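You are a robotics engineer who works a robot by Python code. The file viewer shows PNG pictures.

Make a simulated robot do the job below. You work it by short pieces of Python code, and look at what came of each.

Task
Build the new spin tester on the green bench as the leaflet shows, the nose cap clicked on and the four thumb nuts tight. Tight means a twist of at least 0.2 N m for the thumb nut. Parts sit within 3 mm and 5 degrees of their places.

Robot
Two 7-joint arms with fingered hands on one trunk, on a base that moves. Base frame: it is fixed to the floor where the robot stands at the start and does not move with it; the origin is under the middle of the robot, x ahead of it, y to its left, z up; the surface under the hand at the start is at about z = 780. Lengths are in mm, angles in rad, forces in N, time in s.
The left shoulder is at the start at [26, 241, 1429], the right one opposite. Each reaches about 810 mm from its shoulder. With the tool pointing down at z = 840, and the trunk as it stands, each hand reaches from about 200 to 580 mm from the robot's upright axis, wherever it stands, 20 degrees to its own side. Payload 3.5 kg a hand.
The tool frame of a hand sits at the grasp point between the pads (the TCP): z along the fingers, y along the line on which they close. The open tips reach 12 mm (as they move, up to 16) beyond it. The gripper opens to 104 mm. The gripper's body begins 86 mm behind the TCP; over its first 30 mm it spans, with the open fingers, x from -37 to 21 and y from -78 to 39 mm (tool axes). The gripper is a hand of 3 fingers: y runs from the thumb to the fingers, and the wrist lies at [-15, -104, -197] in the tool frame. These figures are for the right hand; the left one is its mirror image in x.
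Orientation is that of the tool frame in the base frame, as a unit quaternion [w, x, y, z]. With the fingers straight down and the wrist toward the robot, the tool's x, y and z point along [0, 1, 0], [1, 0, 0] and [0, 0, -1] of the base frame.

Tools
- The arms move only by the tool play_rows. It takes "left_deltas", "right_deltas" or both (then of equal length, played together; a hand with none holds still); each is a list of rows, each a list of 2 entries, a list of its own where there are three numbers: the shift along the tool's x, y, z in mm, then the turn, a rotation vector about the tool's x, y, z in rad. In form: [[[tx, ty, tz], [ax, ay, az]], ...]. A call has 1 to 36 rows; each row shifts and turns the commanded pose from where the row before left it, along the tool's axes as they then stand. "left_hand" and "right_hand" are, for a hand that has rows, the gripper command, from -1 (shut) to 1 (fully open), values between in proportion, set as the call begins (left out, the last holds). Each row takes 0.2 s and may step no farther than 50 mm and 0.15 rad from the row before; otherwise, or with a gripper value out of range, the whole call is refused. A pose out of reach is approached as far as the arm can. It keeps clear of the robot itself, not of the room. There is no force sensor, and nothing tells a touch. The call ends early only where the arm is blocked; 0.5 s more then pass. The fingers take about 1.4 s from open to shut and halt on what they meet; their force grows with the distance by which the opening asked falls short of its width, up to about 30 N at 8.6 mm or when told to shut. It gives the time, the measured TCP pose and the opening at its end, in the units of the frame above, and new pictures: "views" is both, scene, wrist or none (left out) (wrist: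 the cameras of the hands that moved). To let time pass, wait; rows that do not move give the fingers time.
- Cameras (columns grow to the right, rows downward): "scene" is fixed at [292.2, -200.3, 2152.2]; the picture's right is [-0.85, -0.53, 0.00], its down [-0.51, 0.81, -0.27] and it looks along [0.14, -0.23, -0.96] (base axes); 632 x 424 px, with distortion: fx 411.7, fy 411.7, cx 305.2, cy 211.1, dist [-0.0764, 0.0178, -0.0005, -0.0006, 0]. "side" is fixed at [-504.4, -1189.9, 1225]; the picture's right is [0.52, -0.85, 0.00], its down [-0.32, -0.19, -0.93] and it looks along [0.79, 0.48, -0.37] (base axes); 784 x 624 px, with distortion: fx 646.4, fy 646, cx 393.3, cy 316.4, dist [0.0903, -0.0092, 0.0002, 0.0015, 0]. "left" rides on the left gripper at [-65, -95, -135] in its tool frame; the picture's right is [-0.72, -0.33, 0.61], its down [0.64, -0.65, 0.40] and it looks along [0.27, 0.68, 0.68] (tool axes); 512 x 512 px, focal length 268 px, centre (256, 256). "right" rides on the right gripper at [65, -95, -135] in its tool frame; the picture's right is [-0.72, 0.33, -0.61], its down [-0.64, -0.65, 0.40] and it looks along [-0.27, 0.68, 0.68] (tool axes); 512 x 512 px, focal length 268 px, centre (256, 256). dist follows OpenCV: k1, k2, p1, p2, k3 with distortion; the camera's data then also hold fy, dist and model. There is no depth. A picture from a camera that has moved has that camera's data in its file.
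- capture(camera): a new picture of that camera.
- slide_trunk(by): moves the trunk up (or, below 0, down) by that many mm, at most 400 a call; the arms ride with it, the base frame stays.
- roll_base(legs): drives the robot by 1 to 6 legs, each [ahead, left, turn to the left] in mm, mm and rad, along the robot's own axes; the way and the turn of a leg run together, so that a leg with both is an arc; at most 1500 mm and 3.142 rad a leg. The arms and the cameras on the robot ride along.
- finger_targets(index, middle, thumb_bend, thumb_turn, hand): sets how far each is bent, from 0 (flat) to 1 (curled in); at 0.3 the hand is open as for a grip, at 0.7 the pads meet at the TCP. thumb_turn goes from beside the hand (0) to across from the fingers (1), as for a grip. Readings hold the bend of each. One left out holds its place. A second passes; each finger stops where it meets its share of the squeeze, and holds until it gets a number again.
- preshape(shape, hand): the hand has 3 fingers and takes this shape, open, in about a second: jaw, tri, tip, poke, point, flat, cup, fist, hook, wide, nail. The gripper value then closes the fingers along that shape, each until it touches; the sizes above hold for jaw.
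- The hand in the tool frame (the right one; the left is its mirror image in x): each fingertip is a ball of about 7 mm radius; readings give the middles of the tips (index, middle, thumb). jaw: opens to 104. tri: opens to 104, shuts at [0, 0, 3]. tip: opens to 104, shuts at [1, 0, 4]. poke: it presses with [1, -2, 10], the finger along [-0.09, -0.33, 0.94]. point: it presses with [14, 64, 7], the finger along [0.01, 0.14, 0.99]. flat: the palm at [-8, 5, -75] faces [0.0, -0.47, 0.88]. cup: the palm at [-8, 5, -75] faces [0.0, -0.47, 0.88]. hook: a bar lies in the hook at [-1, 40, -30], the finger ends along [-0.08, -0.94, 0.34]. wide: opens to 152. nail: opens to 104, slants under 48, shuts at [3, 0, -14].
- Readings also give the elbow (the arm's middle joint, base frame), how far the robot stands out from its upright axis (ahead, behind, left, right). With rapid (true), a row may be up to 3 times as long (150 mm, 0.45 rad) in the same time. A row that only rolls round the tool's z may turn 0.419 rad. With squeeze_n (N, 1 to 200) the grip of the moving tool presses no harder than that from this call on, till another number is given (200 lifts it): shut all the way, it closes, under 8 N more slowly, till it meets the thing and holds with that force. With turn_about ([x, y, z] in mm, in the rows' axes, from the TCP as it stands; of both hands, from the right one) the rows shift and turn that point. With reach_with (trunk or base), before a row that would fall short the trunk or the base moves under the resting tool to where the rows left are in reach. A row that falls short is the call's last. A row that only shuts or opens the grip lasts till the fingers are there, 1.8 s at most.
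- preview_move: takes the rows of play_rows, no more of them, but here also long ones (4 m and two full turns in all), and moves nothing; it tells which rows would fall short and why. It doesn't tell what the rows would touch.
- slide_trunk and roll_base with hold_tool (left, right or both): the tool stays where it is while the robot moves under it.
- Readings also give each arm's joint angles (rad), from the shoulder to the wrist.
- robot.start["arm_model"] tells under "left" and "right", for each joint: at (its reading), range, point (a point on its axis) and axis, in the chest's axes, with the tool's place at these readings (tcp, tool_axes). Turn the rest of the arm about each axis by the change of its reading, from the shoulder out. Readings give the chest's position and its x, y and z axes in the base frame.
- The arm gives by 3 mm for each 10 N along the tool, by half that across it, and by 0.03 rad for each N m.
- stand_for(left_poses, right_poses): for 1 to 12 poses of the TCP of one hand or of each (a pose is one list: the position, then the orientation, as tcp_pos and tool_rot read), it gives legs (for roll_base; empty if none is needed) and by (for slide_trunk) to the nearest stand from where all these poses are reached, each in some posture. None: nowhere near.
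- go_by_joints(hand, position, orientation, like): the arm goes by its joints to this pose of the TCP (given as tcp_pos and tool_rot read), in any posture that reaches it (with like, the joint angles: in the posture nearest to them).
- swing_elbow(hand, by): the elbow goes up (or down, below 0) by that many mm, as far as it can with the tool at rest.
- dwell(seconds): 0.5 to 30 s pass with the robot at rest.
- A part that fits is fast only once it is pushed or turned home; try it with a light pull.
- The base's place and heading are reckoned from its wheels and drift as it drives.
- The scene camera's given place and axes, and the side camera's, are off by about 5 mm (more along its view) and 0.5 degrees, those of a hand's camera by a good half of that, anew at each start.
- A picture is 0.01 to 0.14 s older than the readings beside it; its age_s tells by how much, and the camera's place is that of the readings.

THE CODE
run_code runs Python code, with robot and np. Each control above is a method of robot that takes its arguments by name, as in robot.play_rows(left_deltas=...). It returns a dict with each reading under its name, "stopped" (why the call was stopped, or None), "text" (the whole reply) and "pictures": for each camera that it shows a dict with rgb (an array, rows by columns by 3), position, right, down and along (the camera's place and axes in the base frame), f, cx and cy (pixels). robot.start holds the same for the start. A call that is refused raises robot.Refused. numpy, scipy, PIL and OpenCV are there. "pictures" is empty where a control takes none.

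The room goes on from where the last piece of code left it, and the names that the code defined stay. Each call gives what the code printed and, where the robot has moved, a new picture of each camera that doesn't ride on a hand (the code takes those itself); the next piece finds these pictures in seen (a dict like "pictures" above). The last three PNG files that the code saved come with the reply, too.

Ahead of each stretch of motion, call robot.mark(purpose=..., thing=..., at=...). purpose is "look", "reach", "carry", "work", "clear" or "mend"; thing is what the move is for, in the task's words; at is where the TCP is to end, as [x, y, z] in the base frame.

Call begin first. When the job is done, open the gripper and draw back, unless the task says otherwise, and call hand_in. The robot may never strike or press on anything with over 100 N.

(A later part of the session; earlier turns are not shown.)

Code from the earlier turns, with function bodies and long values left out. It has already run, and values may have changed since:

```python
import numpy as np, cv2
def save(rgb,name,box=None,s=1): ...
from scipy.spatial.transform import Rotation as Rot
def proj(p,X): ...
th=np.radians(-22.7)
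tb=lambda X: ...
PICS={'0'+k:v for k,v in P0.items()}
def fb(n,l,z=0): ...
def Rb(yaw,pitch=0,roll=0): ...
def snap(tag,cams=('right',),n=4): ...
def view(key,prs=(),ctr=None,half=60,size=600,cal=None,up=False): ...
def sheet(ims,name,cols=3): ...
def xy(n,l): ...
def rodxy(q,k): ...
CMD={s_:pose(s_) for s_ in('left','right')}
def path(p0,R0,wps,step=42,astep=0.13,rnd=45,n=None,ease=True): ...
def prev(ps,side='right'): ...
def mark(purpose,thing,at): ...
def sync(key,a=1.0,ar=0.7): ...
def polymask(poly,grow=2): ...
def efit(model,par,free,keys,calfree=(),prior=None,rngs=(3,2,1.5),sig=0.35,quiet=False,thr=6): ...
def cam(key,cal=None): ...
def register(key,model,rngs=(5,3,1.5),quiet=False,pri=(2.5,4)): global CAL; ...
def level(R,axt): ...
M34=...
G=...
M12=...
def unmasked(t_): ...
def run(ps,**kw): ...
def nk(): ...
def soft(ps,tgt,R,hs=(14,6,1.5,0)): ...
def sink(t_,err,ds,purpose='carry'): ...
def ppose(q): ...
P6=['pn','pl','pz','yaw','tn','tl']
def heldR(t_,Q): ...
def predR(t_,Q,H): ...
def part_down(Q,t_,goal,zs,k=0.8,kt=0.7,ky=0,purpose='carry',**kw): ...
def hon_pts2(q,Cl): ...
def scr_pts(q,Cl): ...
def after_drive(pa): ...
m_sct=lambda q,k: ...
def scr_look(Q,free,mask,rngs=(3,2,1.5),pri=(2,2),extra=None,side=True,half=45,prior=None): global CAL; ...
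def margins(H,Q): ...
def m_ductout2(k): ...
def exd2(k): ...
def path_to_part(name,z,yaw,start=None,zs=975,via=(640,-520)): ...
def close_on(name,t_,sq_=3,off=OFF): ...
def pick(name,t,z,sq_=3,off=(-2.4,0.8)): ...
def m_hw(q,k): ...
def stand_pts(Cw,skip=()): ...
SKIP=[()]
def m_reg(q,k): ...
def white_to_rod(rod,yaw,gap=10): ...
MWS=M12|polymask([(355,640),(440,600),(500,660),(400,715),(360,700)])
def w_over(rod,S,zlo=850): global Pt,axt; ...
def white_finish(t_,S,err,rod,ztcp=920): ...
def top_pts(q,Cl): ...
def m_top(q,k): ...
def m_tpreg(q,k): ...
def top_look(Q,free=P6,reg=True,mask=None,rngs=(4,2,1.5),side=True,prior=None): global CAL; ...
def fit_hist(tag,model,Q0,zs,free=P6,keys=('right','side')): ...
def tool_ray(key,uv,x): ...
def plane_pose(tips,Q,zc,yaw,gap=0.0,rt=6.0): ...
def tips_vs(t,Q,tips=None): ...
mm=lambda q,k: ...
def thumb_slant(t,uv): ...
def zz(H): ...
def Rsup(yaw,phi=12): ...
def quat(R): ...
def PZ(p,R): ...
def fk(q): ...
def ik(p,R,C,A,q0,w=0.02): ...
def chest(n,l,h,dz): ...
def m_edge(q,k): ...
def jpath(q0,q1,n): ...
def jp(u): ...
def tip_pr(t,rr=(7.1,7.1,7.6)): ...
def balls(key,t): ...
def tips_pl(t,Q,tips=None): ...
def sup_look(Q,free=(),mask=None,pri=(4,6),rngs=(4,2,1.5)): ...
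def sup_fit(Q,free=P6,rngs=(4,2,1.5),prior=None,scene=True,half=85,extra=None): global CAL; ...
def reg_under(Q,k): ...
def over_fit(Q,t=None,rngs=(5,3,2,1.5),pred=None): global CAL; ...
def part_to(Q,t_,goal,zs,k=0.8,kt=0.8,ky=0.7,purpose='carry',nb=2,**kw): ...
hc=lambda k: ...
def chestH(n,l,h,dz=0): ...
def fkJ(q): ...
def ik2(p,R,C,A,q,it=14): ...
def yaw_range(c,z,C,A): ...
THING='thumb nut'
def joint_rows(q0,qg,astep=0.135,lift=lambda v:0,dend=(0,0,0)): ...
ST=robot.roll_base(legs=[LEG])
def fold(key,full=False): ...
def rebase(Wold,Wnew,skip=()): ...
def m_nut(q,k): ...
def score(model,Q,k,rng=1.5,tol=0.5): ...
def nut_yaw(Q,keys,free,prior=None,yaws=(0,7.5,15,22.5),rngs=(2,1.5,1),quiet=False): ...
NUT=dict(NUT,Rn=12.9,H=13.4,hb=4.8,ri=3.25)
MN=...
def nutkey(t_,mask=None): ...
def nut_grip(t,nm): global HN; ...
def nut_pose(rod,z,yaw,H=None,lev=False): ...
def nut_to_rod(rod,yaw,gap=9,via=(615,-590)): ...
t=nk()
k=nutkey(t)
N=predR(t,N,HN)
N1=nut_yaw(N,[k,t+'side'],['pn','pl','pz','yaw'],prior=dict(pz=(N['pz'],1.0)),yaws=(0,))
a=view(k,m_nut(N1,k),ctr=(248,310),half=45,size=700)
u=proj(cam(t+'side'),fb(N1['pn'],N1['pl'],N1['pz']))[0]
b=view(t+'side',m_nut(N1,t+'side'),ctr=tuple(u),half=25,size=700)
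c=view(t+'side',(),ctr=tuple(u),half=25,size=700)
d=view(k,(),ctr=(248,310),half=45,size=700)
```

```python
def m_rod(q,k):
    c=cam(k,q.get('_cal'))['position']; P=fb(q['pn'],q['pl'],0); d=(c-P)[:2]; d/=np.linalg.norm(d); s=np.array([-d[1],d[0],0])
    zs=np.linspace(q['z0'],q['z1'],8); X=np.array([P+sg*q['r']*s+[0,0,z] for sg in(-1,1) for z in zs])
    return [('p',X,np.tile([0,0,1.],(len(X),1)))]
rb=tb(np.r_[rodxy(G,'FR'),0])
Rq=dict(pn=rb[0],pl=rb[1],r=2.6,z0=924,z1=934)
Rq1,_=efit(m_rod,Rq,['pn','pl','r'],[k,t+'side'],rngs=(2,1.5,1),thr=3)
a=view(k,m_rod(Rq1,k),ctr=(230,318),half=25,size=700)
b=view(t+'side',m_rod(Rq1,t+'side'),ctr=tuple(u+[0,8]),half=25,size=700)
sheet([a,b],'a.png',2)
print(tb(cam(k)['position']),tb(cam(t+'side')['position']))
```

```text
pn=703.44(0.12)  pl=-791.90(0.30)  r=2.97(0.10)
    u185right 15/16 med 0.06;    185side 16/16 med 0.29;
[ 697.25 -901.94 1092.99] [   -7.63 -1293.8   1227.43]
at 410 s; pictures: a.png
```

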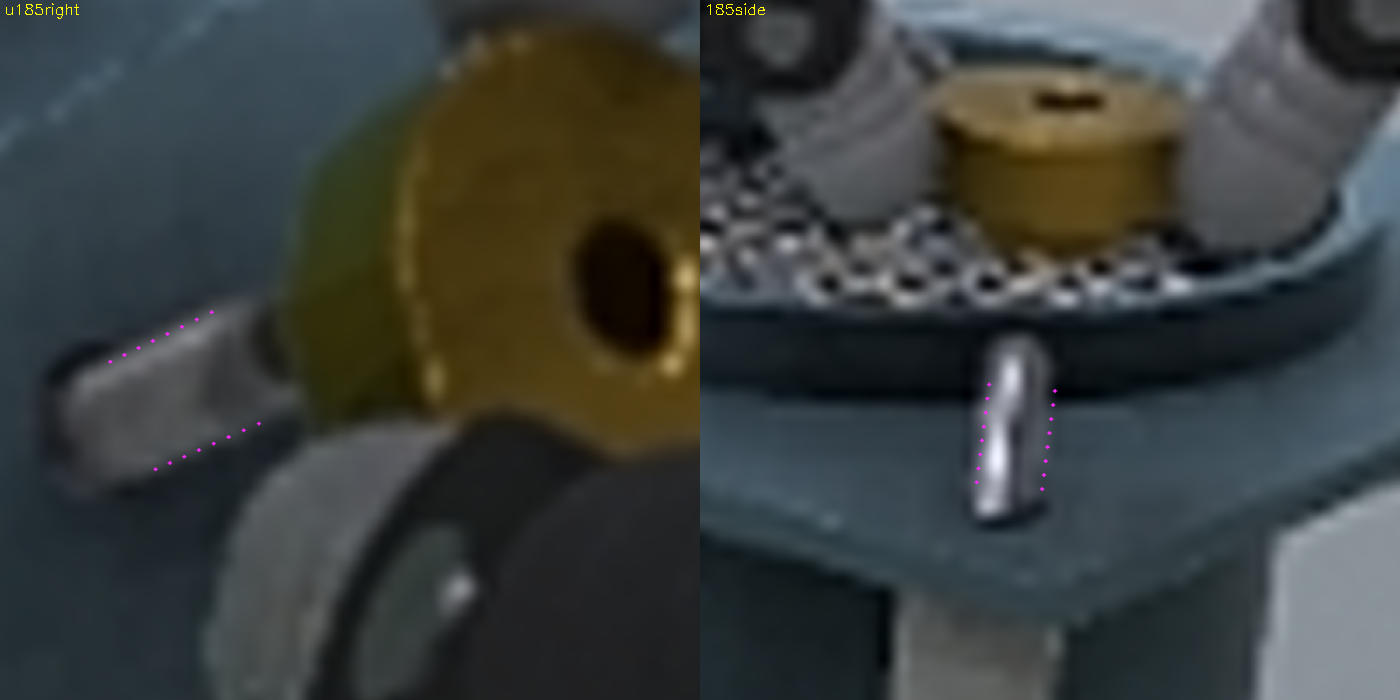

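```python
HN=(heldR(t,dict(N1,pz=947.9,pl=-789.95))[0],HN[1]); print(HN[0])
sink(t,(-4.4*0.85,-1.4*0.85),(2,4.5,6.5,7.2))
def nutlook(rod,side=True,free=('pn','pl','pz','yaw'),zs=0.7,reg=True,yaws=(0,),show=True,mask=None,rodfit=True):
    global N,t,HNm
    t=nk(); snap(t,('right','side') if side else ('right',),4); PICS[t+'right']['mask']=(M34|M12) if mask is None else mask
    register(t+'right',m_reg,rngs=(4,2.5,1.5))
    k=nutkey(t); Np=predR(t,N,HN); print('pred',{a:round(float(Np[a]),2) for a in('pn','pl','pz','yaw','tn','tl')})
    keys=[k]+([t+'side'] if side else [])
    Na,_=efit(m_nut,Np,['pn','pl'],[k],rngs=(3,2),quiet=True,thr=2.5)
    N=nut_yaw(Na,keys,list(free),prior=dict(pz=(Np['pz'],zs)),yaws=yaws)
    HNm=heldR(t,N); print('in tool',HNm[0])
    rb=tb(np.r_[rodxy(G,rod),0]); print('nut-rod',N['pn']-rb[0],N['pl']-rb[1],'z',N['pz']-G['rz'])
    ims=[view(k,m_nut(N,k),ctr=(242,312),half=45,size=700),view(k,(),ctr=(242,312),half=45,size=700)]
    if side:
        u=proj(cam(t+'side'),fb(N['pn'],N['pl'],N['pz']))[0]
        Rq=dict(pn=rb[0],pl=rb[1],r=3,z0=923,z1=936)
        ims+=[view(t+'side',m_nut(N,t+'side')+m_rod(Rq,t+'side'),ctr=tuple(u),half=25,size=700),view(t+'side',(),ctr=tuple(u),half=25,size=700)]
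    if show: sheet(ims,'a.png',2)
N=N1; nutlook('FR')
```

```text
[-2.8  -1.62 12.92]
right t=410.8 at [ 698.63 -791.94  950.6 ] yaw 119.5 meas-cmd [-2.34 -0.79 -3.03] rot [ -2.31  -2.31 -14.57] w=17.1 q=[-0.757, 0.855, 0.822, 1.056, 1.703, -1.648, -2.227] chest z 1387.8 stopped=None

    186right 176/317 med 0.36;
e [ 1.03  4.24  1.04 -5.79 -1.83  7.72] tcp [ 700.18 -790.45  953.8 ]
pred {'pn': 703.39, 'pl': -790.42, 'pz': 940.88, 'yaw': 63.07, 'tn': -4.79, 'tl': -6.29}
pn=703.46(0.11)  pl=-790.61(0.20)  pz=941.14(0.20)  yaw=57.63(2.90)
    u186right 49/82 med 0.29;    186side 33/40 med 0.16;
in tool [-2.76 -1.82 12.65]
nut-rod -0.13038744833033888 0.3093045164927162 z 3.373248684940336
at 411 s; pictures: scene, side, a.png
```

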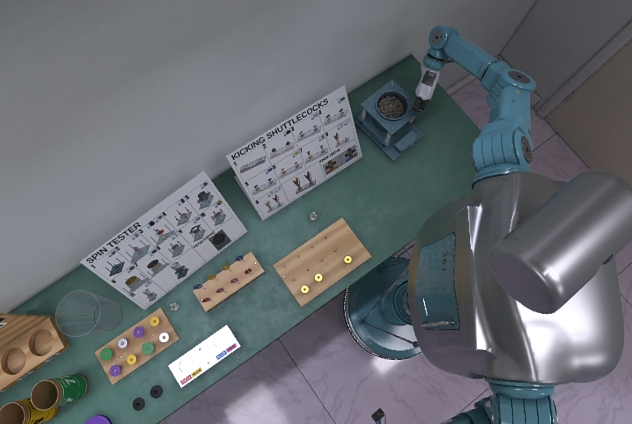

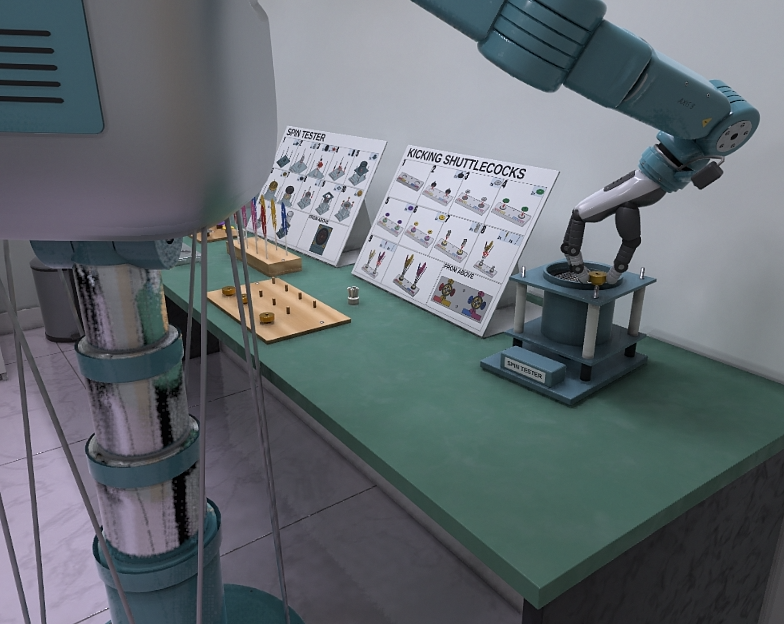

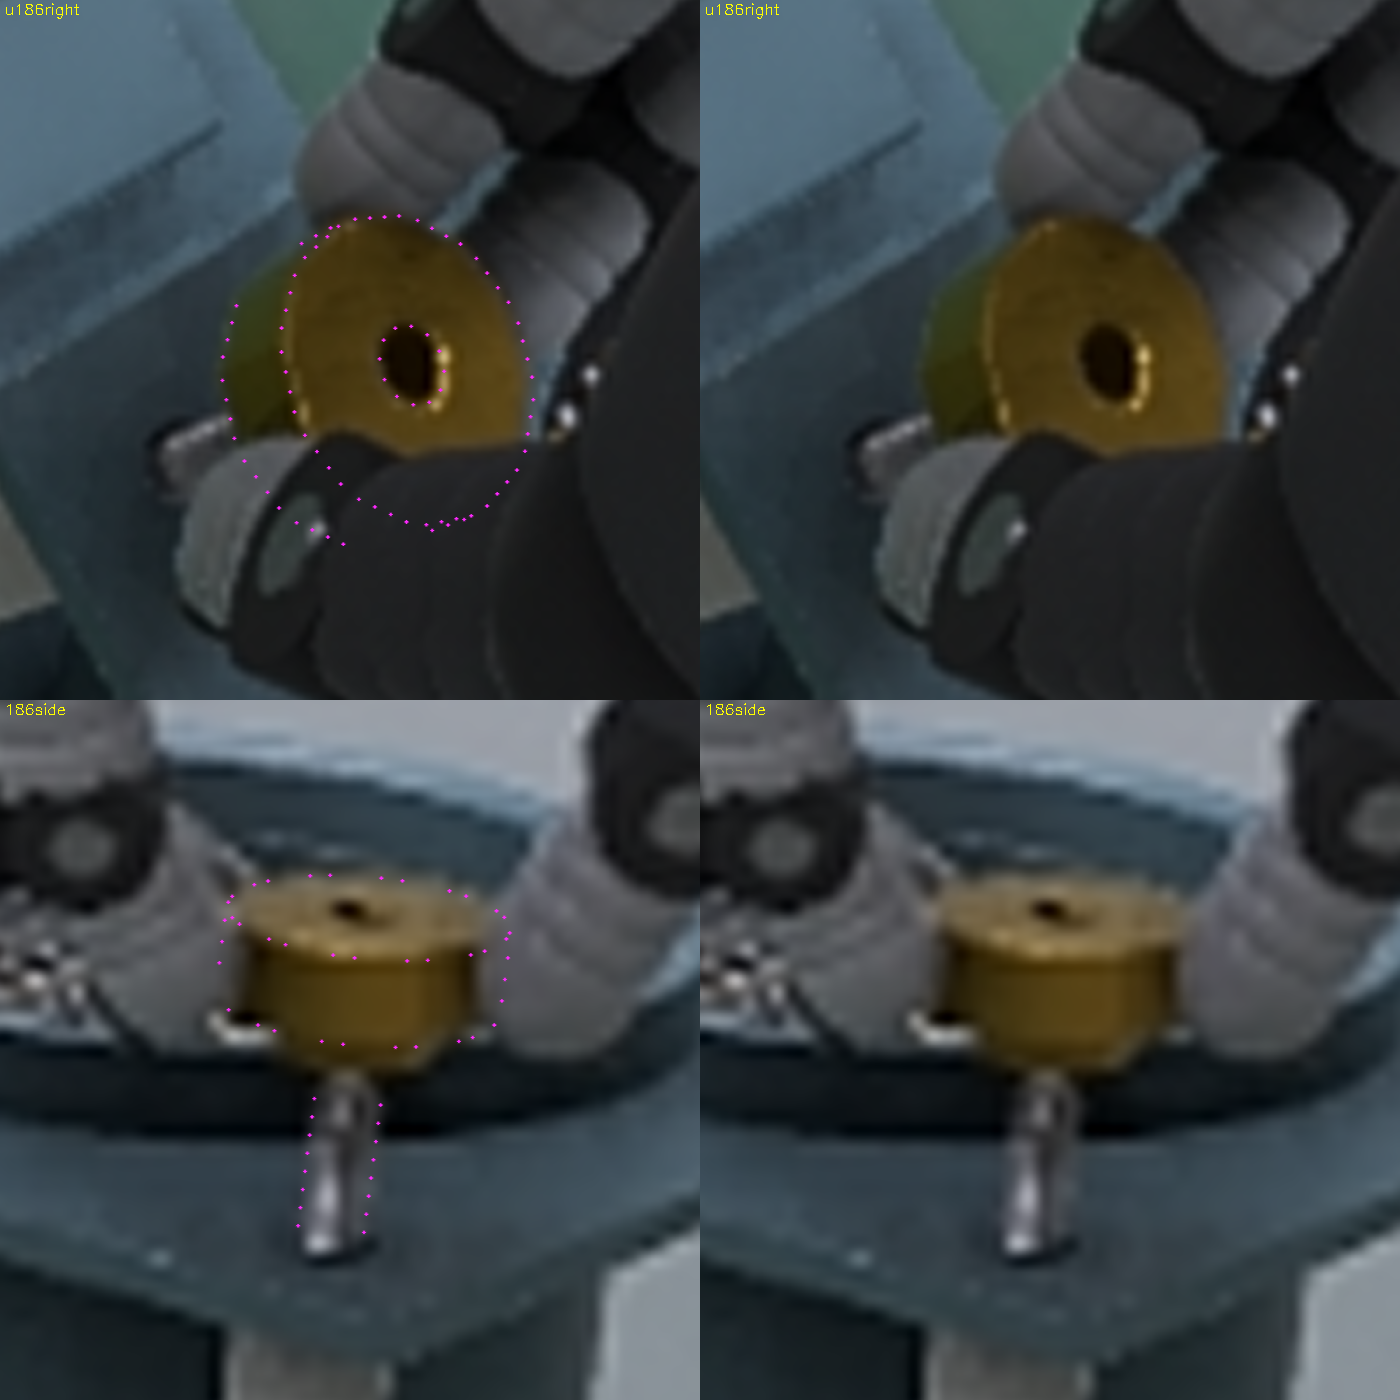

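```python
HN=(0.5*(HN[0]+HNm[0]),HN[1])
sink(t,(0.1,-0.45),(1.5,3,4.5,6,7))
nutlook('FR')
```

```text
right t=412.1 at [ 699.01 -794.92  942.2 ] yaw 119.4 meas-cmd [-1.27 -4.03 -4.6 ] rot [ -2.69   1.82 -17.26] w=17.1 q=[-0.728, 0.859, 0.794, 1.014, 1.696, -1.641, -2.253] chest z 1387.8 stopped=None

    187right 169/318 med 0.36;
e [-0.17  4.71  1.8  -8.36 -1.33  8.82] tcp [ 700.34 -792.01  945.46]
pred {'pn': 703.59, 'pl': -792.06, 'pz': 932.67, 'yaw': 63.07, 'tn': -4.75, 'tl': -8.12}
pn=703.38(0.10)  pl=-792.54(0.21)  pz=933.12(0.22)  yaw=61.43(2.84)
    u187right 52/82 med 0.32;    187side 36/40 med 0.43;
in tool [-2.35 -2.04 12.34]
nut-rod -0.21060163200502302 -1.6200987860445366 z -4.650160714995195
at 412 s; pictures: scene, side, a.png
```

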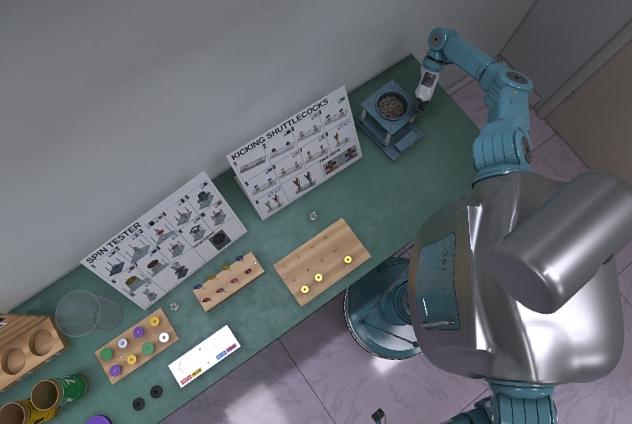

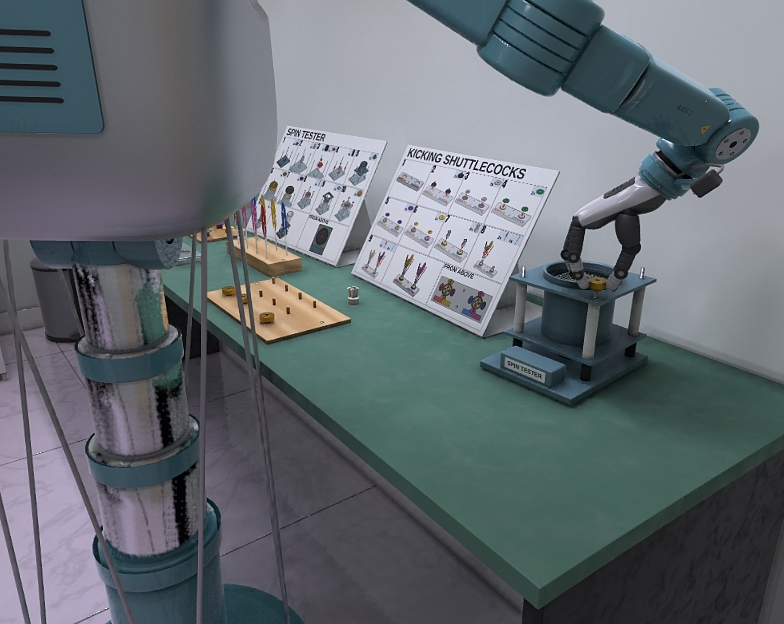

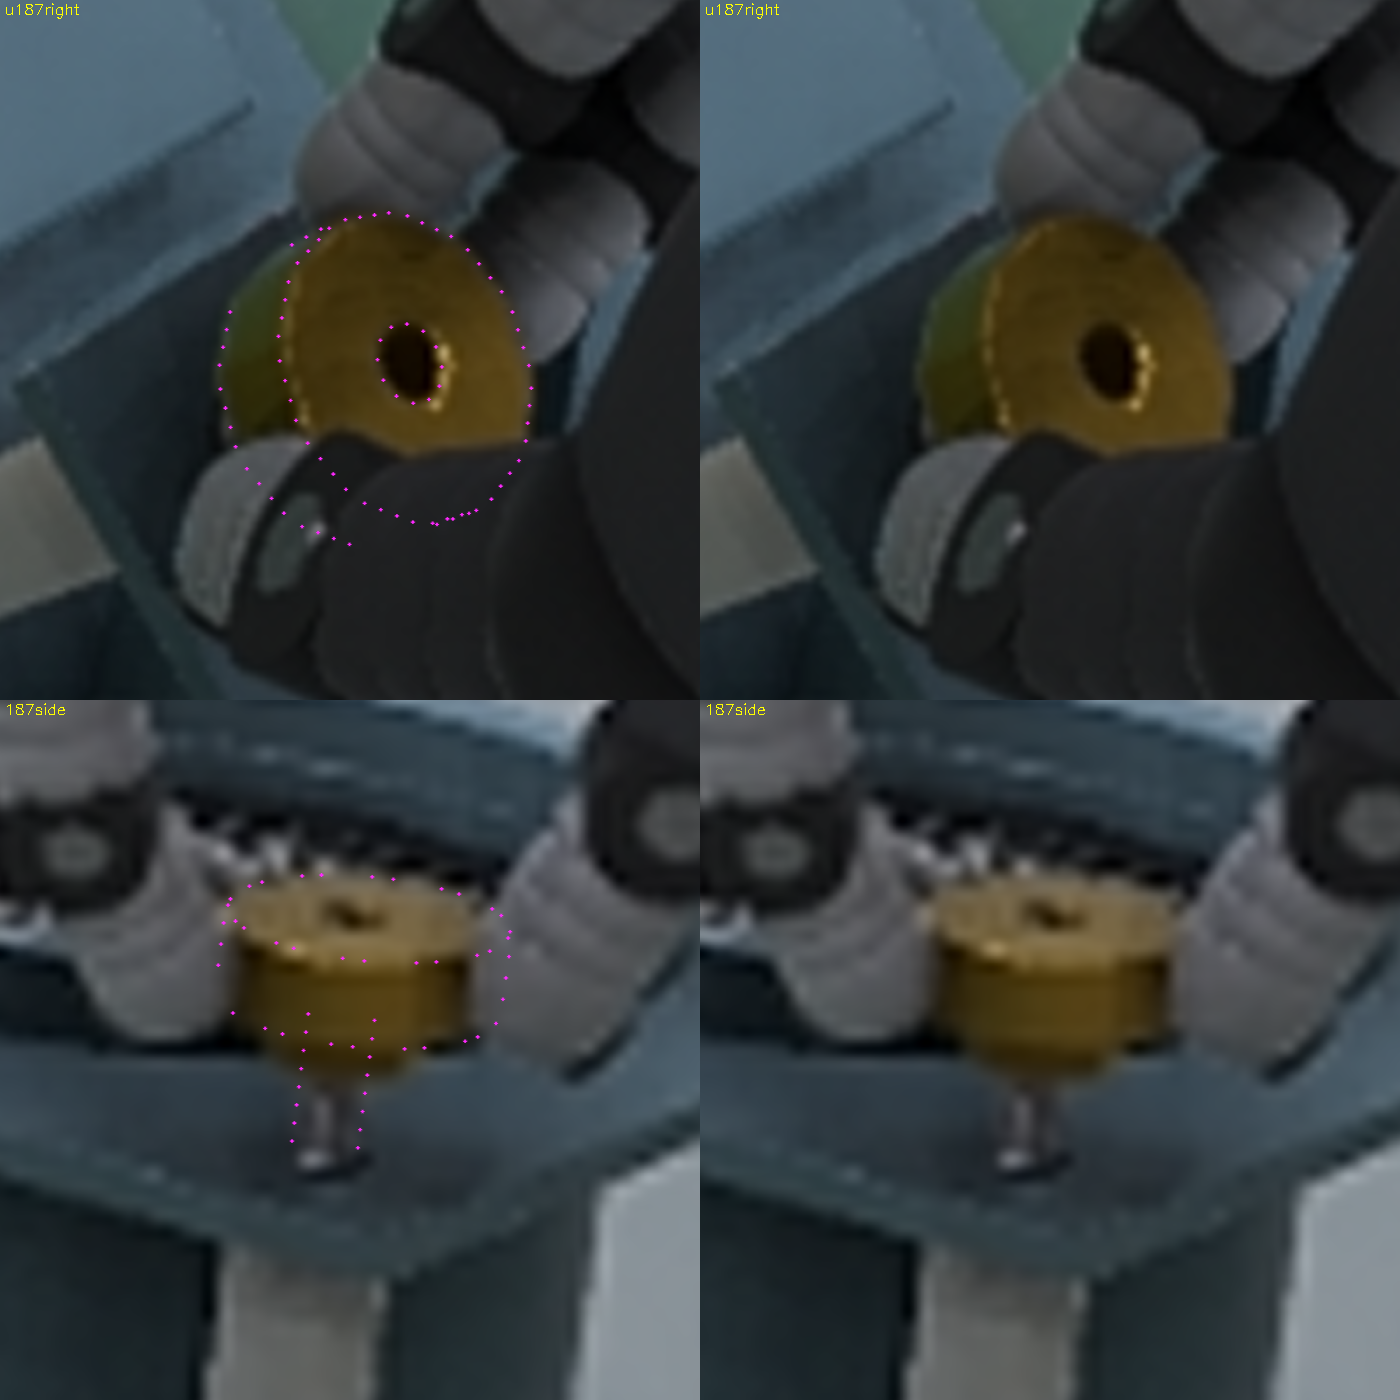

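```python
sink(t,(0.0,0.7),(2,4,6,7.5))
nutlook('FR')
```

```text
right t=413.3 at [ 699.67 -793.13  934.9 ] yaw 119.5 meas-cmd [-0.67 -1.82 -3.06] rot [ -5.42  -0.88 -15.38] w=18.3 q=[-0.702, 0.859, 0.768, 0.988, 1.688, -1.632, -2.269] chest z 1387.8 stopped=None

    188right 171/320 med 0.38;
e [-0.61  4.8   1.25 -8.06 -3.32 10.72] tcp [ 700.7  -790.82  938.05]
pred {'pn': 703.98, 'pl': -790.84, 'pz': 925.27, 'yaw': 63.15, 'tn': -6.93, 'tl': -9.95}
pn=703.51(0.10)  pl=-792.01(0.20)  pz=925.91(0.21)  yaw=58.01(2.77)
    u188right 51/82 med 0.23;    188side 35/40 med 0.34;
in tool [-1.79 -2.49 12.14]
nut-rod -0.08060861537580877 -1.0874230212166367 z -11.861696332707993
at 413 s; pictures: scene, side, a.png
```

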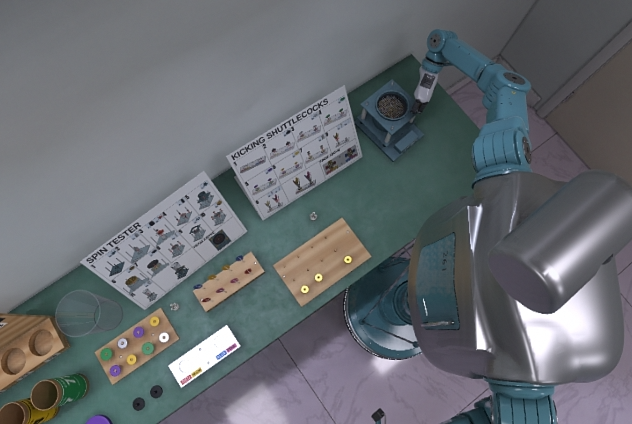

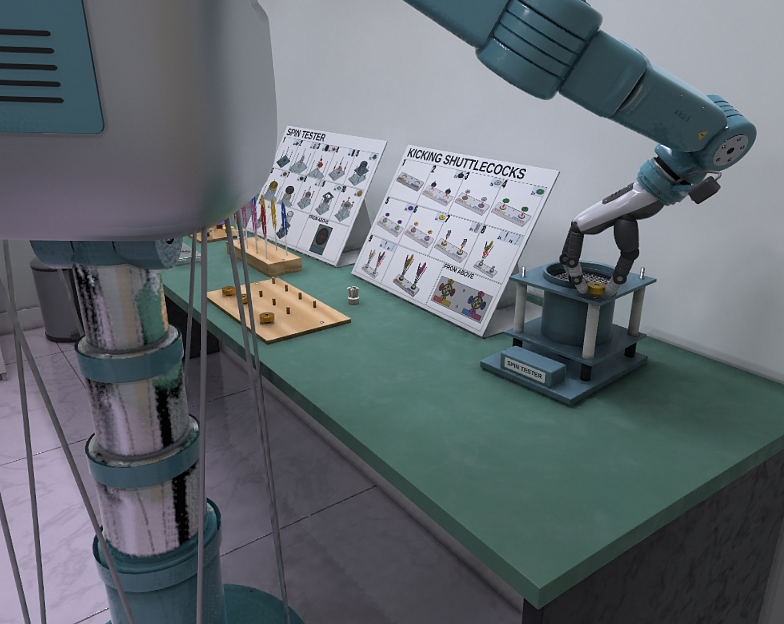

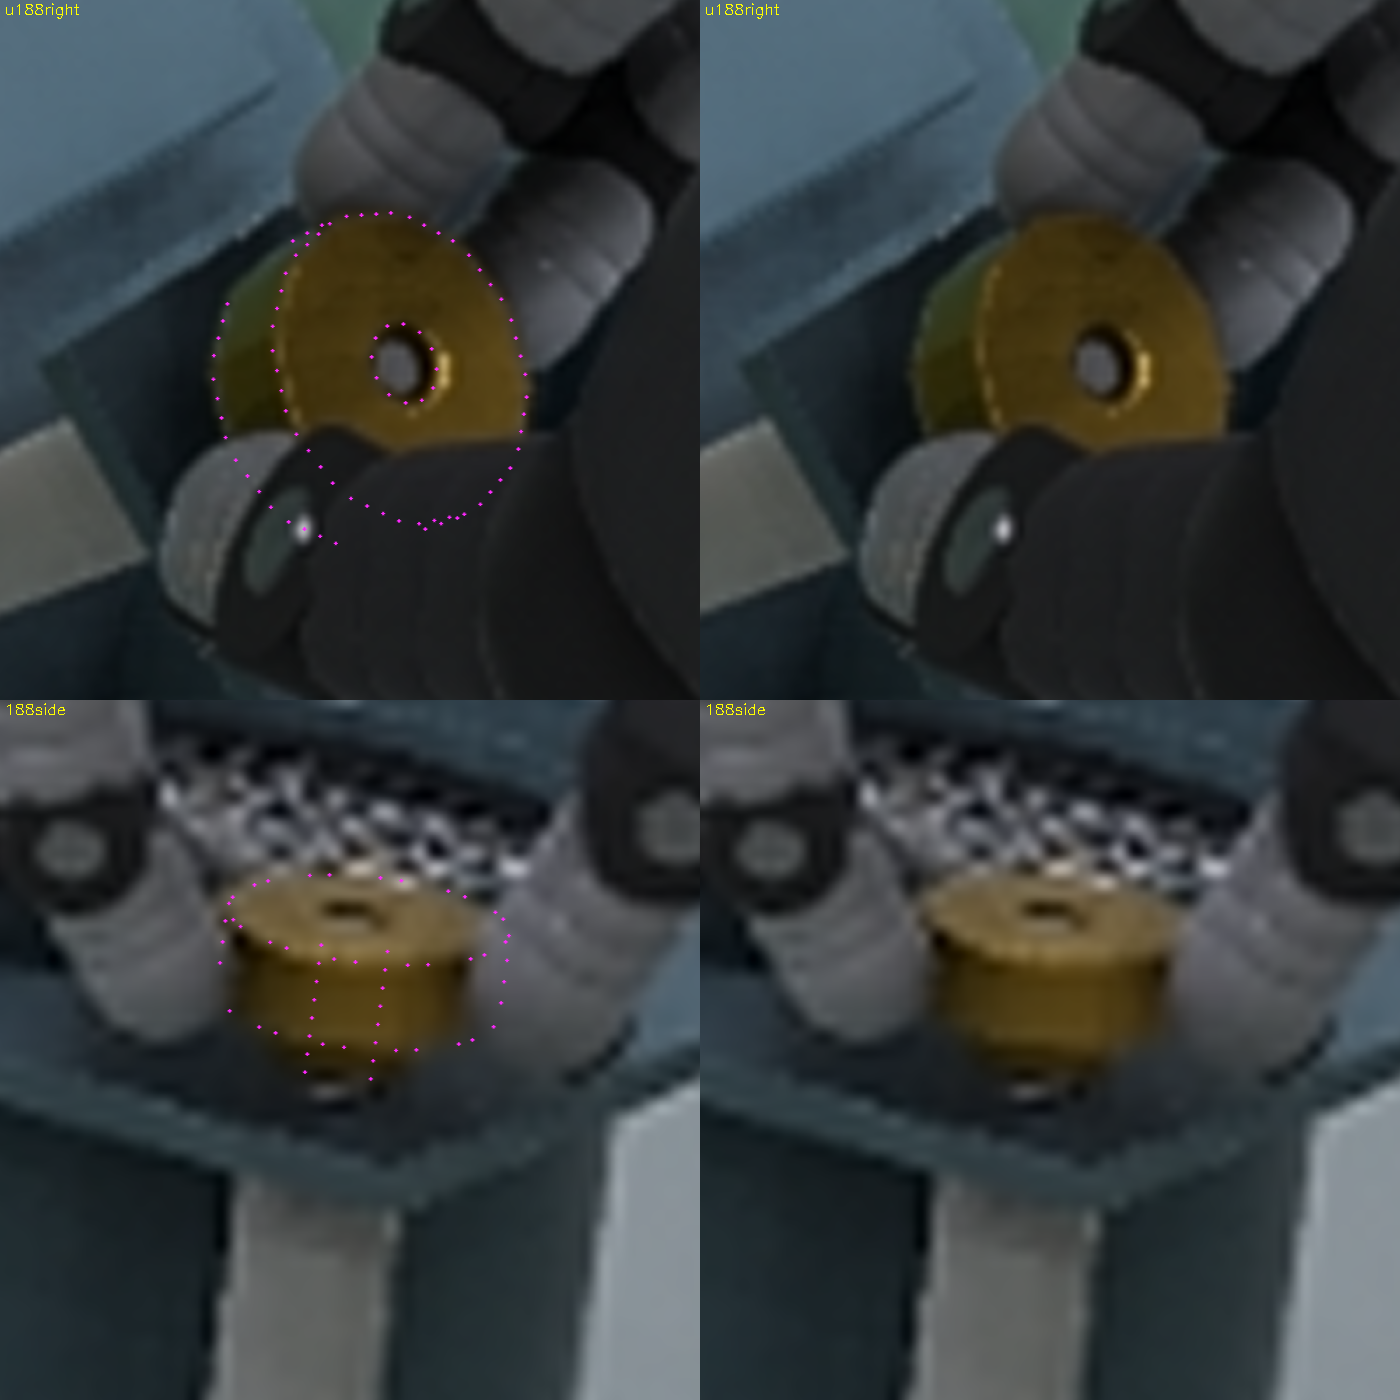

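```python
print(ST['right_fingertips'])
HN=(HNm[0],HN[1])
sink(t,(0.1,0.0),(1.6,3.2,4.4))
nutlook('FR'); print(ST['right_fingertips'])
```

```text
[[6.2, 14.0, 4.5], [-11.5, 13.9, 4.6], [1.0, -20.7, 2.9]]
right t=414.3 at [ 700.26 -792.99  932.6 ] yaw 119.4 meas-cmd [-0.54 -2.17 -1.05] rot [ -8.12   3.11 -18.73] w=19.3 q=[-0.689, 0.86, 0.759, 0.976, 1.684, -1.63, -2.274] chest z 1387.8 stopped=None

    189right 170/320 med 0.34;
e [ 0.79  3.81  0.38 -8.3  -1.23  9.73] tcp [ 701.11 -790.57  935.95]
pred {'pn': 703.91, 'pl': -791.78, 'pz': 923.81, 'yaw': 63.11, 'tn': -6.03, 'tl': -8.69}
pn=703.41(0.10)  pl=-791.82(0.19)  pz=925.70(0.20)  yaw=61.96(2.74)
    u189right 53/82 med 0.29;    189side 37/40 med 0.26;
in tool [-1.34 -2.27 10.25]
nut-rod -0.17955586376547217 -0.8959119369117161 z -12.06928520351778
[[6.2, 14.0, 4.5], [-10.7, 13.4, 2.6], [-0.7, -20.5, 3.3]]
at 414 s; pictures: scene, side, a.png
```

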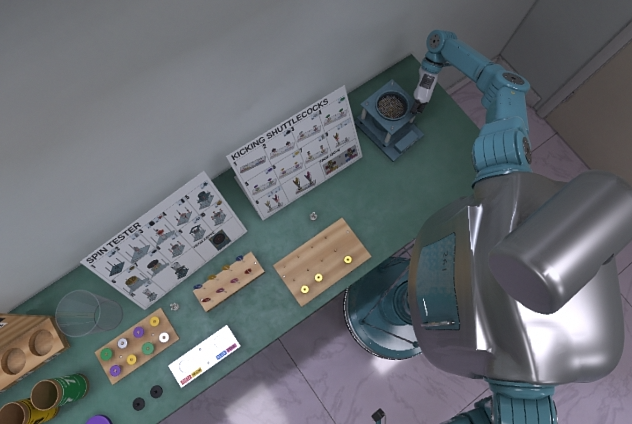

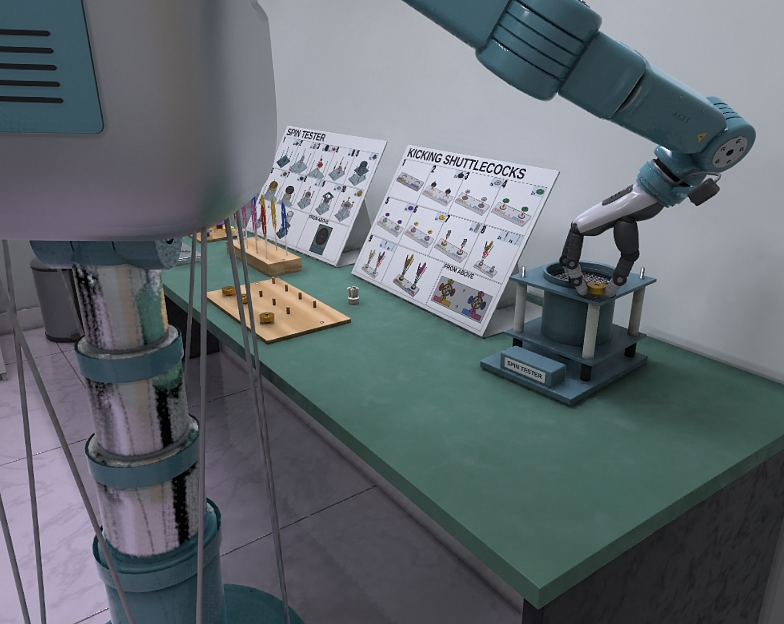

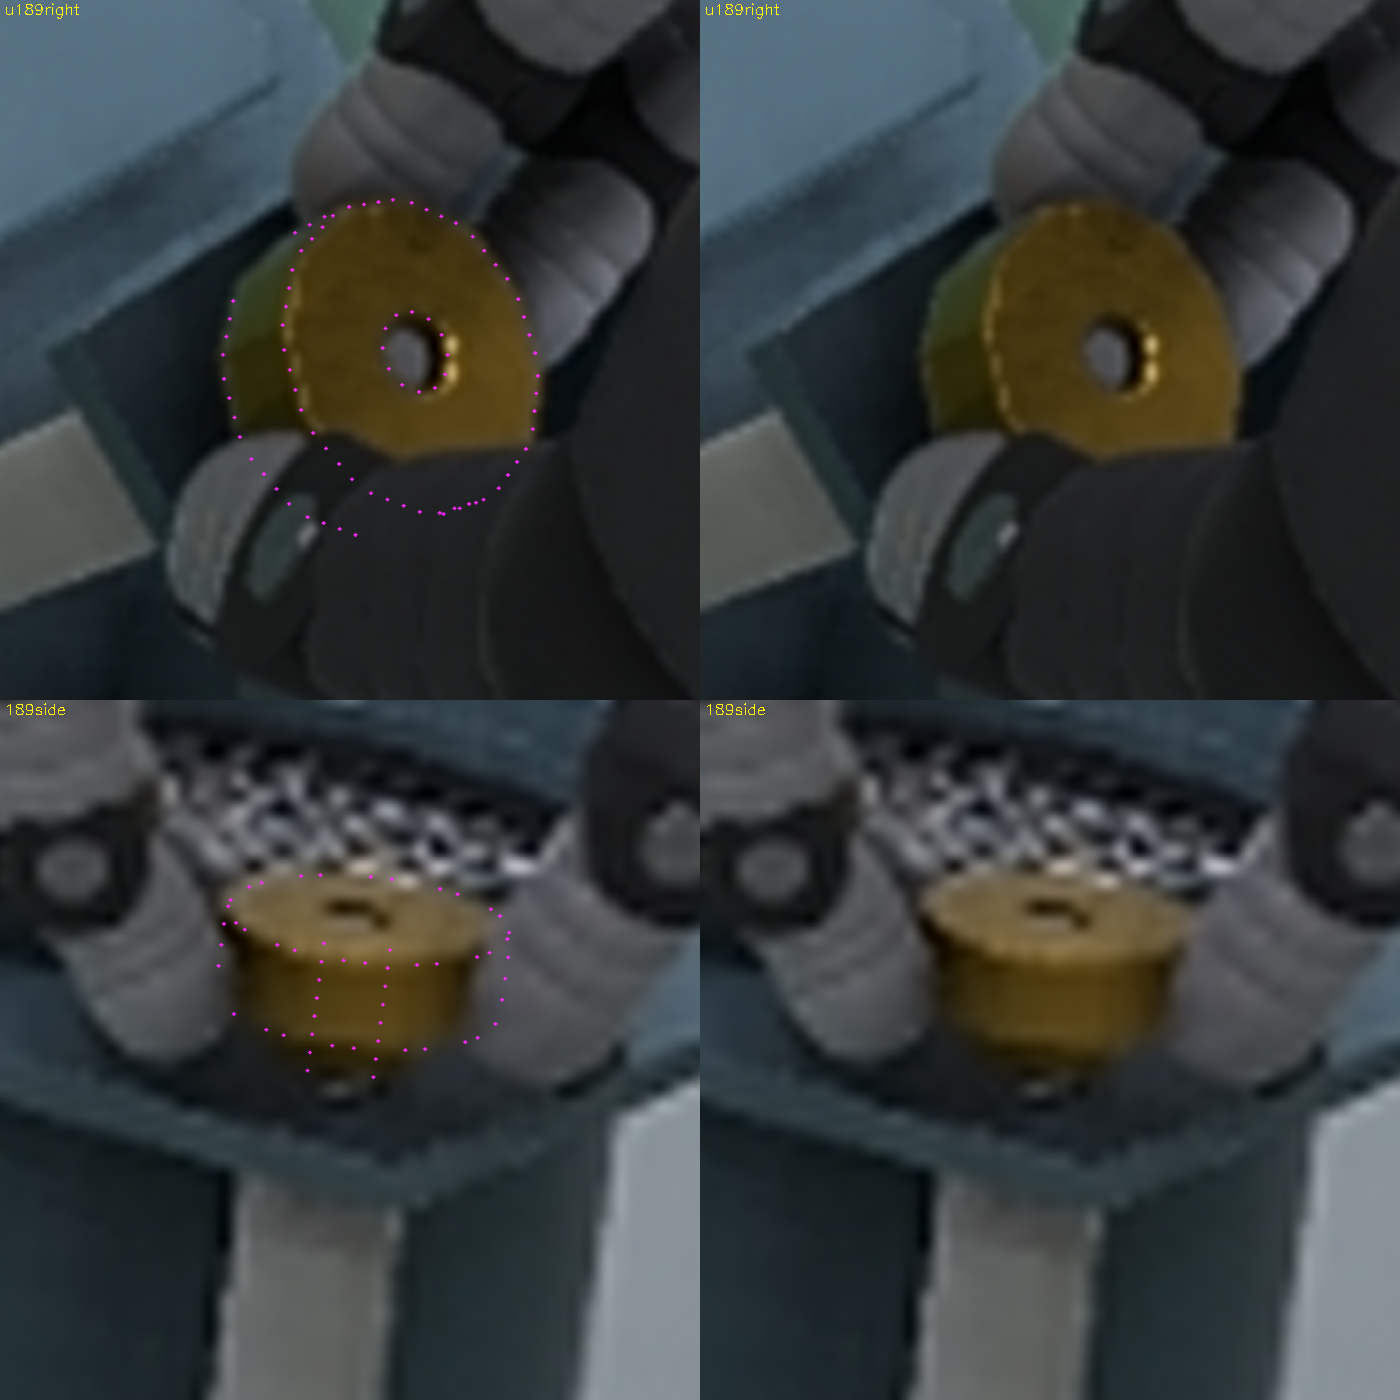

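```python
RODM={}  # measured nut axis per rod (bench n,l)
RODM['FR']=(703.45,-791.7)
def cyaw(): 
    R=CMD['right'][1]; return np.degrees(np.arctan2(R[1,1],R[0,1])-th)
def turn_rows(y0,y1,z1,off=(-2.0,-1.8),c=None,step=8.2,blend=4,ease=True):
    """poses that turn the hand about the upright line through tool point off; centre blends to c (bench n,l) and the tilt to zero"""
    p0,R0=CMD['right']; o=np.array([off[0],off[1],8.]); c0=p0+R0@o; c1=c0.copy()
    if c is not None: c1[:2]=xy(*c)
    n=int(np.ceil(abs(y1-y0)/step+(1.2 if ease else 0))); w=np.ones(n)
    if ease and n>2: w[0]=0.5; w[-1]=0.4
    u=np.cumsum(w)/w.sum(); E=Rot.from_matrix(R0@Rb(y0).T).as_rotvec(); ps=[]
    for i,f in enumerate(u):
        g=min(1,(i+1)/blend); R=Rot.from_rotvec(E*(1-g)).as_matrix()@Rb(y0+(y1-y0)*f); p=c0+(c1-c0)*g-R@o; p[2]=p0[2]+(z1-p0[2])*f; ps.append((p,R))
    return ps
print(cyaw(),tb(CMD['right'][0]))
ps=turn_rows(cyaw(),20,934.3,c=RODM['FR']); print(len(ps))
mark('work',THING,ps[-1][0]); run(ps); print(ST['right_fingertips'])
N=dict(N); HN=(np.array([-1.8,-2,11.]),HN[1])
nutlook('FR',zs=3)
```

```text
120.42599323098538 [ 700.8  -790.82  933.65]
14
right t=417.6 at [ 702.92 -792.09  932.3 ] yaw 19.1 meas-cmd [-1.53 -2.89 -2.  ] rot [ -6.52   5.04 -15.09] w=18.3 q=[-0.857, 0.274, 1.021, 1.721, 1.131, -0.812, -0.459] chest z 1385.7 stopped=None
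[[6.2, 14.0, 4.5], [-11.0, 14.5, 4.3], [-1.1, -20.1, 3.4]]

    190right 203/301 med 0.24;
e [ 1.05 -0.05  2.24 -2.22  0.35  1.59] tcp [ 703.98 -789.62  935.72]
pred {'pn': 702.65, 'pl': -792.08, 'pz': 924.75, 'yaw': -37.61, 'tn': 0.58, 'tl': 15.51}
pn=702.83(0.24)  pl=-791.54(0.10)  pz=925.41(0.25)  yaw=-33.04(2.70)
    u190right 52/82 med 0.20;    190side 30/40 med 0.28;
in tool [-1.36 -1.65 10.34]
nut-rod -0.7615069480812053 -0.6149745587848656 z -12.361725163274627
at 418 s; pictures: scene, side, a.png
```

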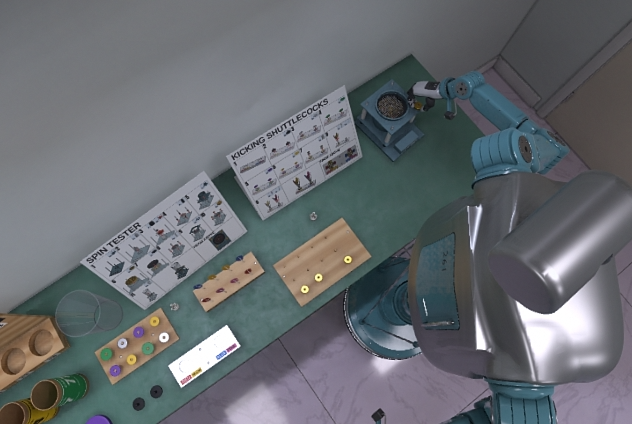

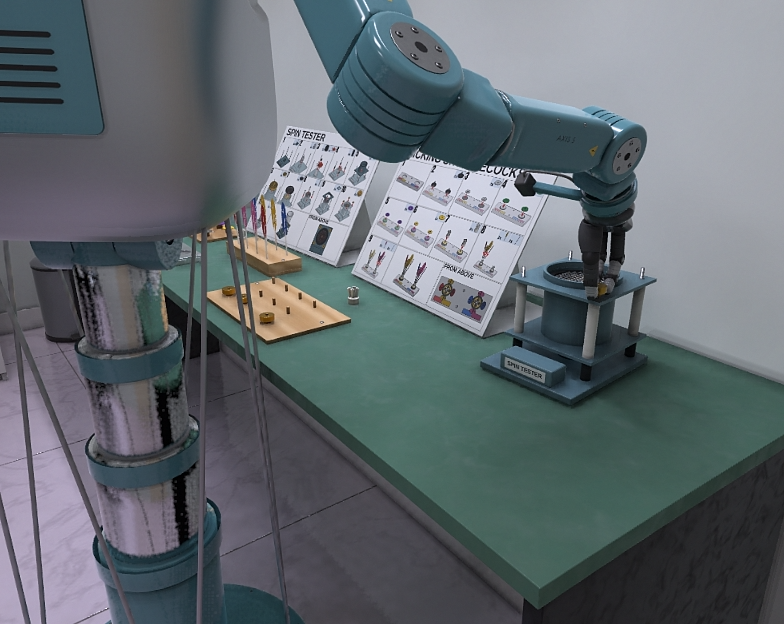

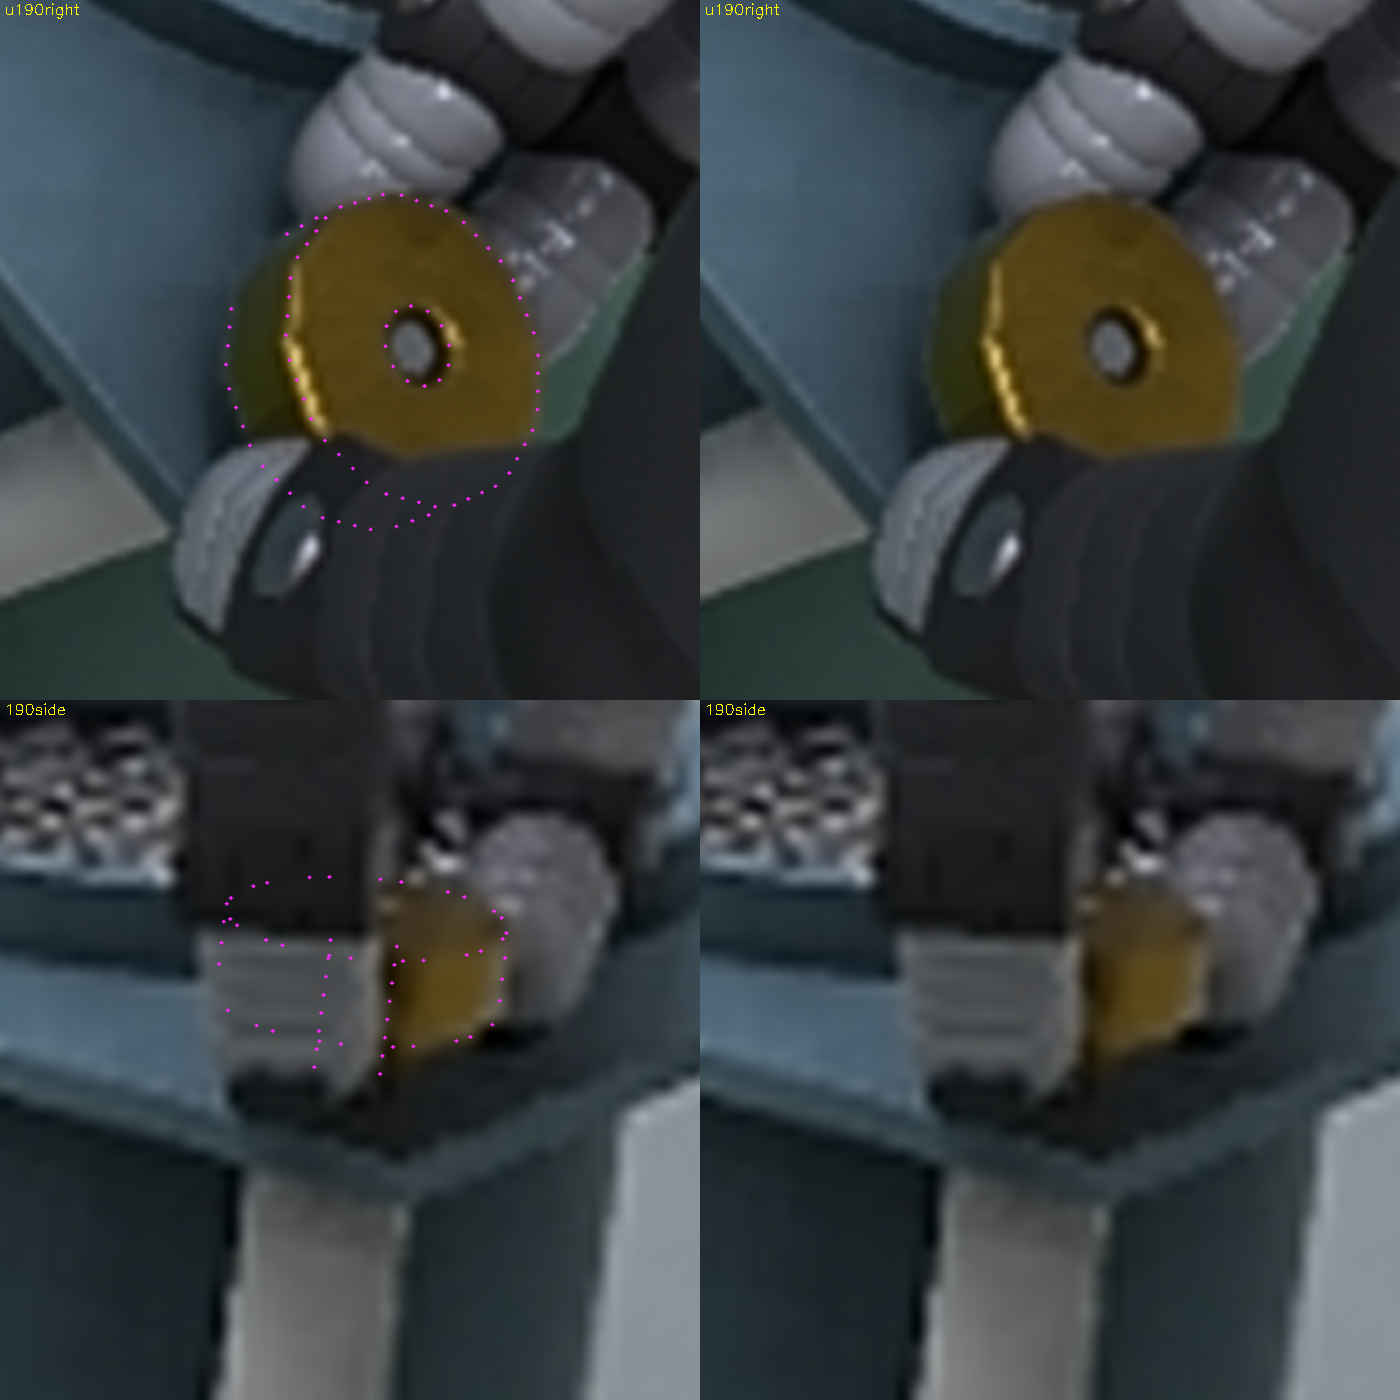

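```python
ps=turn_rows(cyaw(),-100,934.0,off=(-1.6,-1.8),c=RODM['FR']); print(len(ps)); print(prev(ps))
mark('work',THING,ps[-1][0]); run(ps); print(ST['right_fingertips'])
HN=(HNm[0],HN[1])
nutlook('FR',zs=3)
```

```text
16
every row is in reach
right fingertips at the last pose, as now bent (base frame): [[339.0, -1021.0, 927.0], [325.0, -1012.0, 927.0], [352.0, -989.0, 928.0]]
right t=421.0 at [ 703.57 -796.49  932.2 ] yaw -100.7 meas-cmd [-1.14 -2.74 -1.8 ] rot [ -6.41   3.31 -11.42] w=18.3 q=[0.131, 0.072, 1.262, 1.714, -0.719, -1.648, 1.267] chest z 1385.7 stopped=None
[[6.2, 14.0, 4.5], [-11.0, 14.5, 4.3], [-0.2, -19.9, 3.0]]

    191right 57/208 med 0.36;
e [-0.79  0.12 -2.67 -0.52  0.37  4.2 ] tcp [ 703.67 -791.63  937.7 ]
pred {'pn': 702.56, 'pl': -789.82, 'pz': 927.36, 'yaw': -157.42, 'tn': 15.2, 'tl': 5.1}
pn=702.70(0.15)  pl=-789.68(0.16)  pz=928.52(0.20)  yaw=-152.30(2.45)
    u191right 54/82 med 0.19;    191side 35/40 med 0.47;
in tool [-1.25 -1.8   9.17]
nut-rod -0.8932130208753506 1.2413692853519933 z -9.2481345010915
at 421 s; pictures: scene, side, a.png
```

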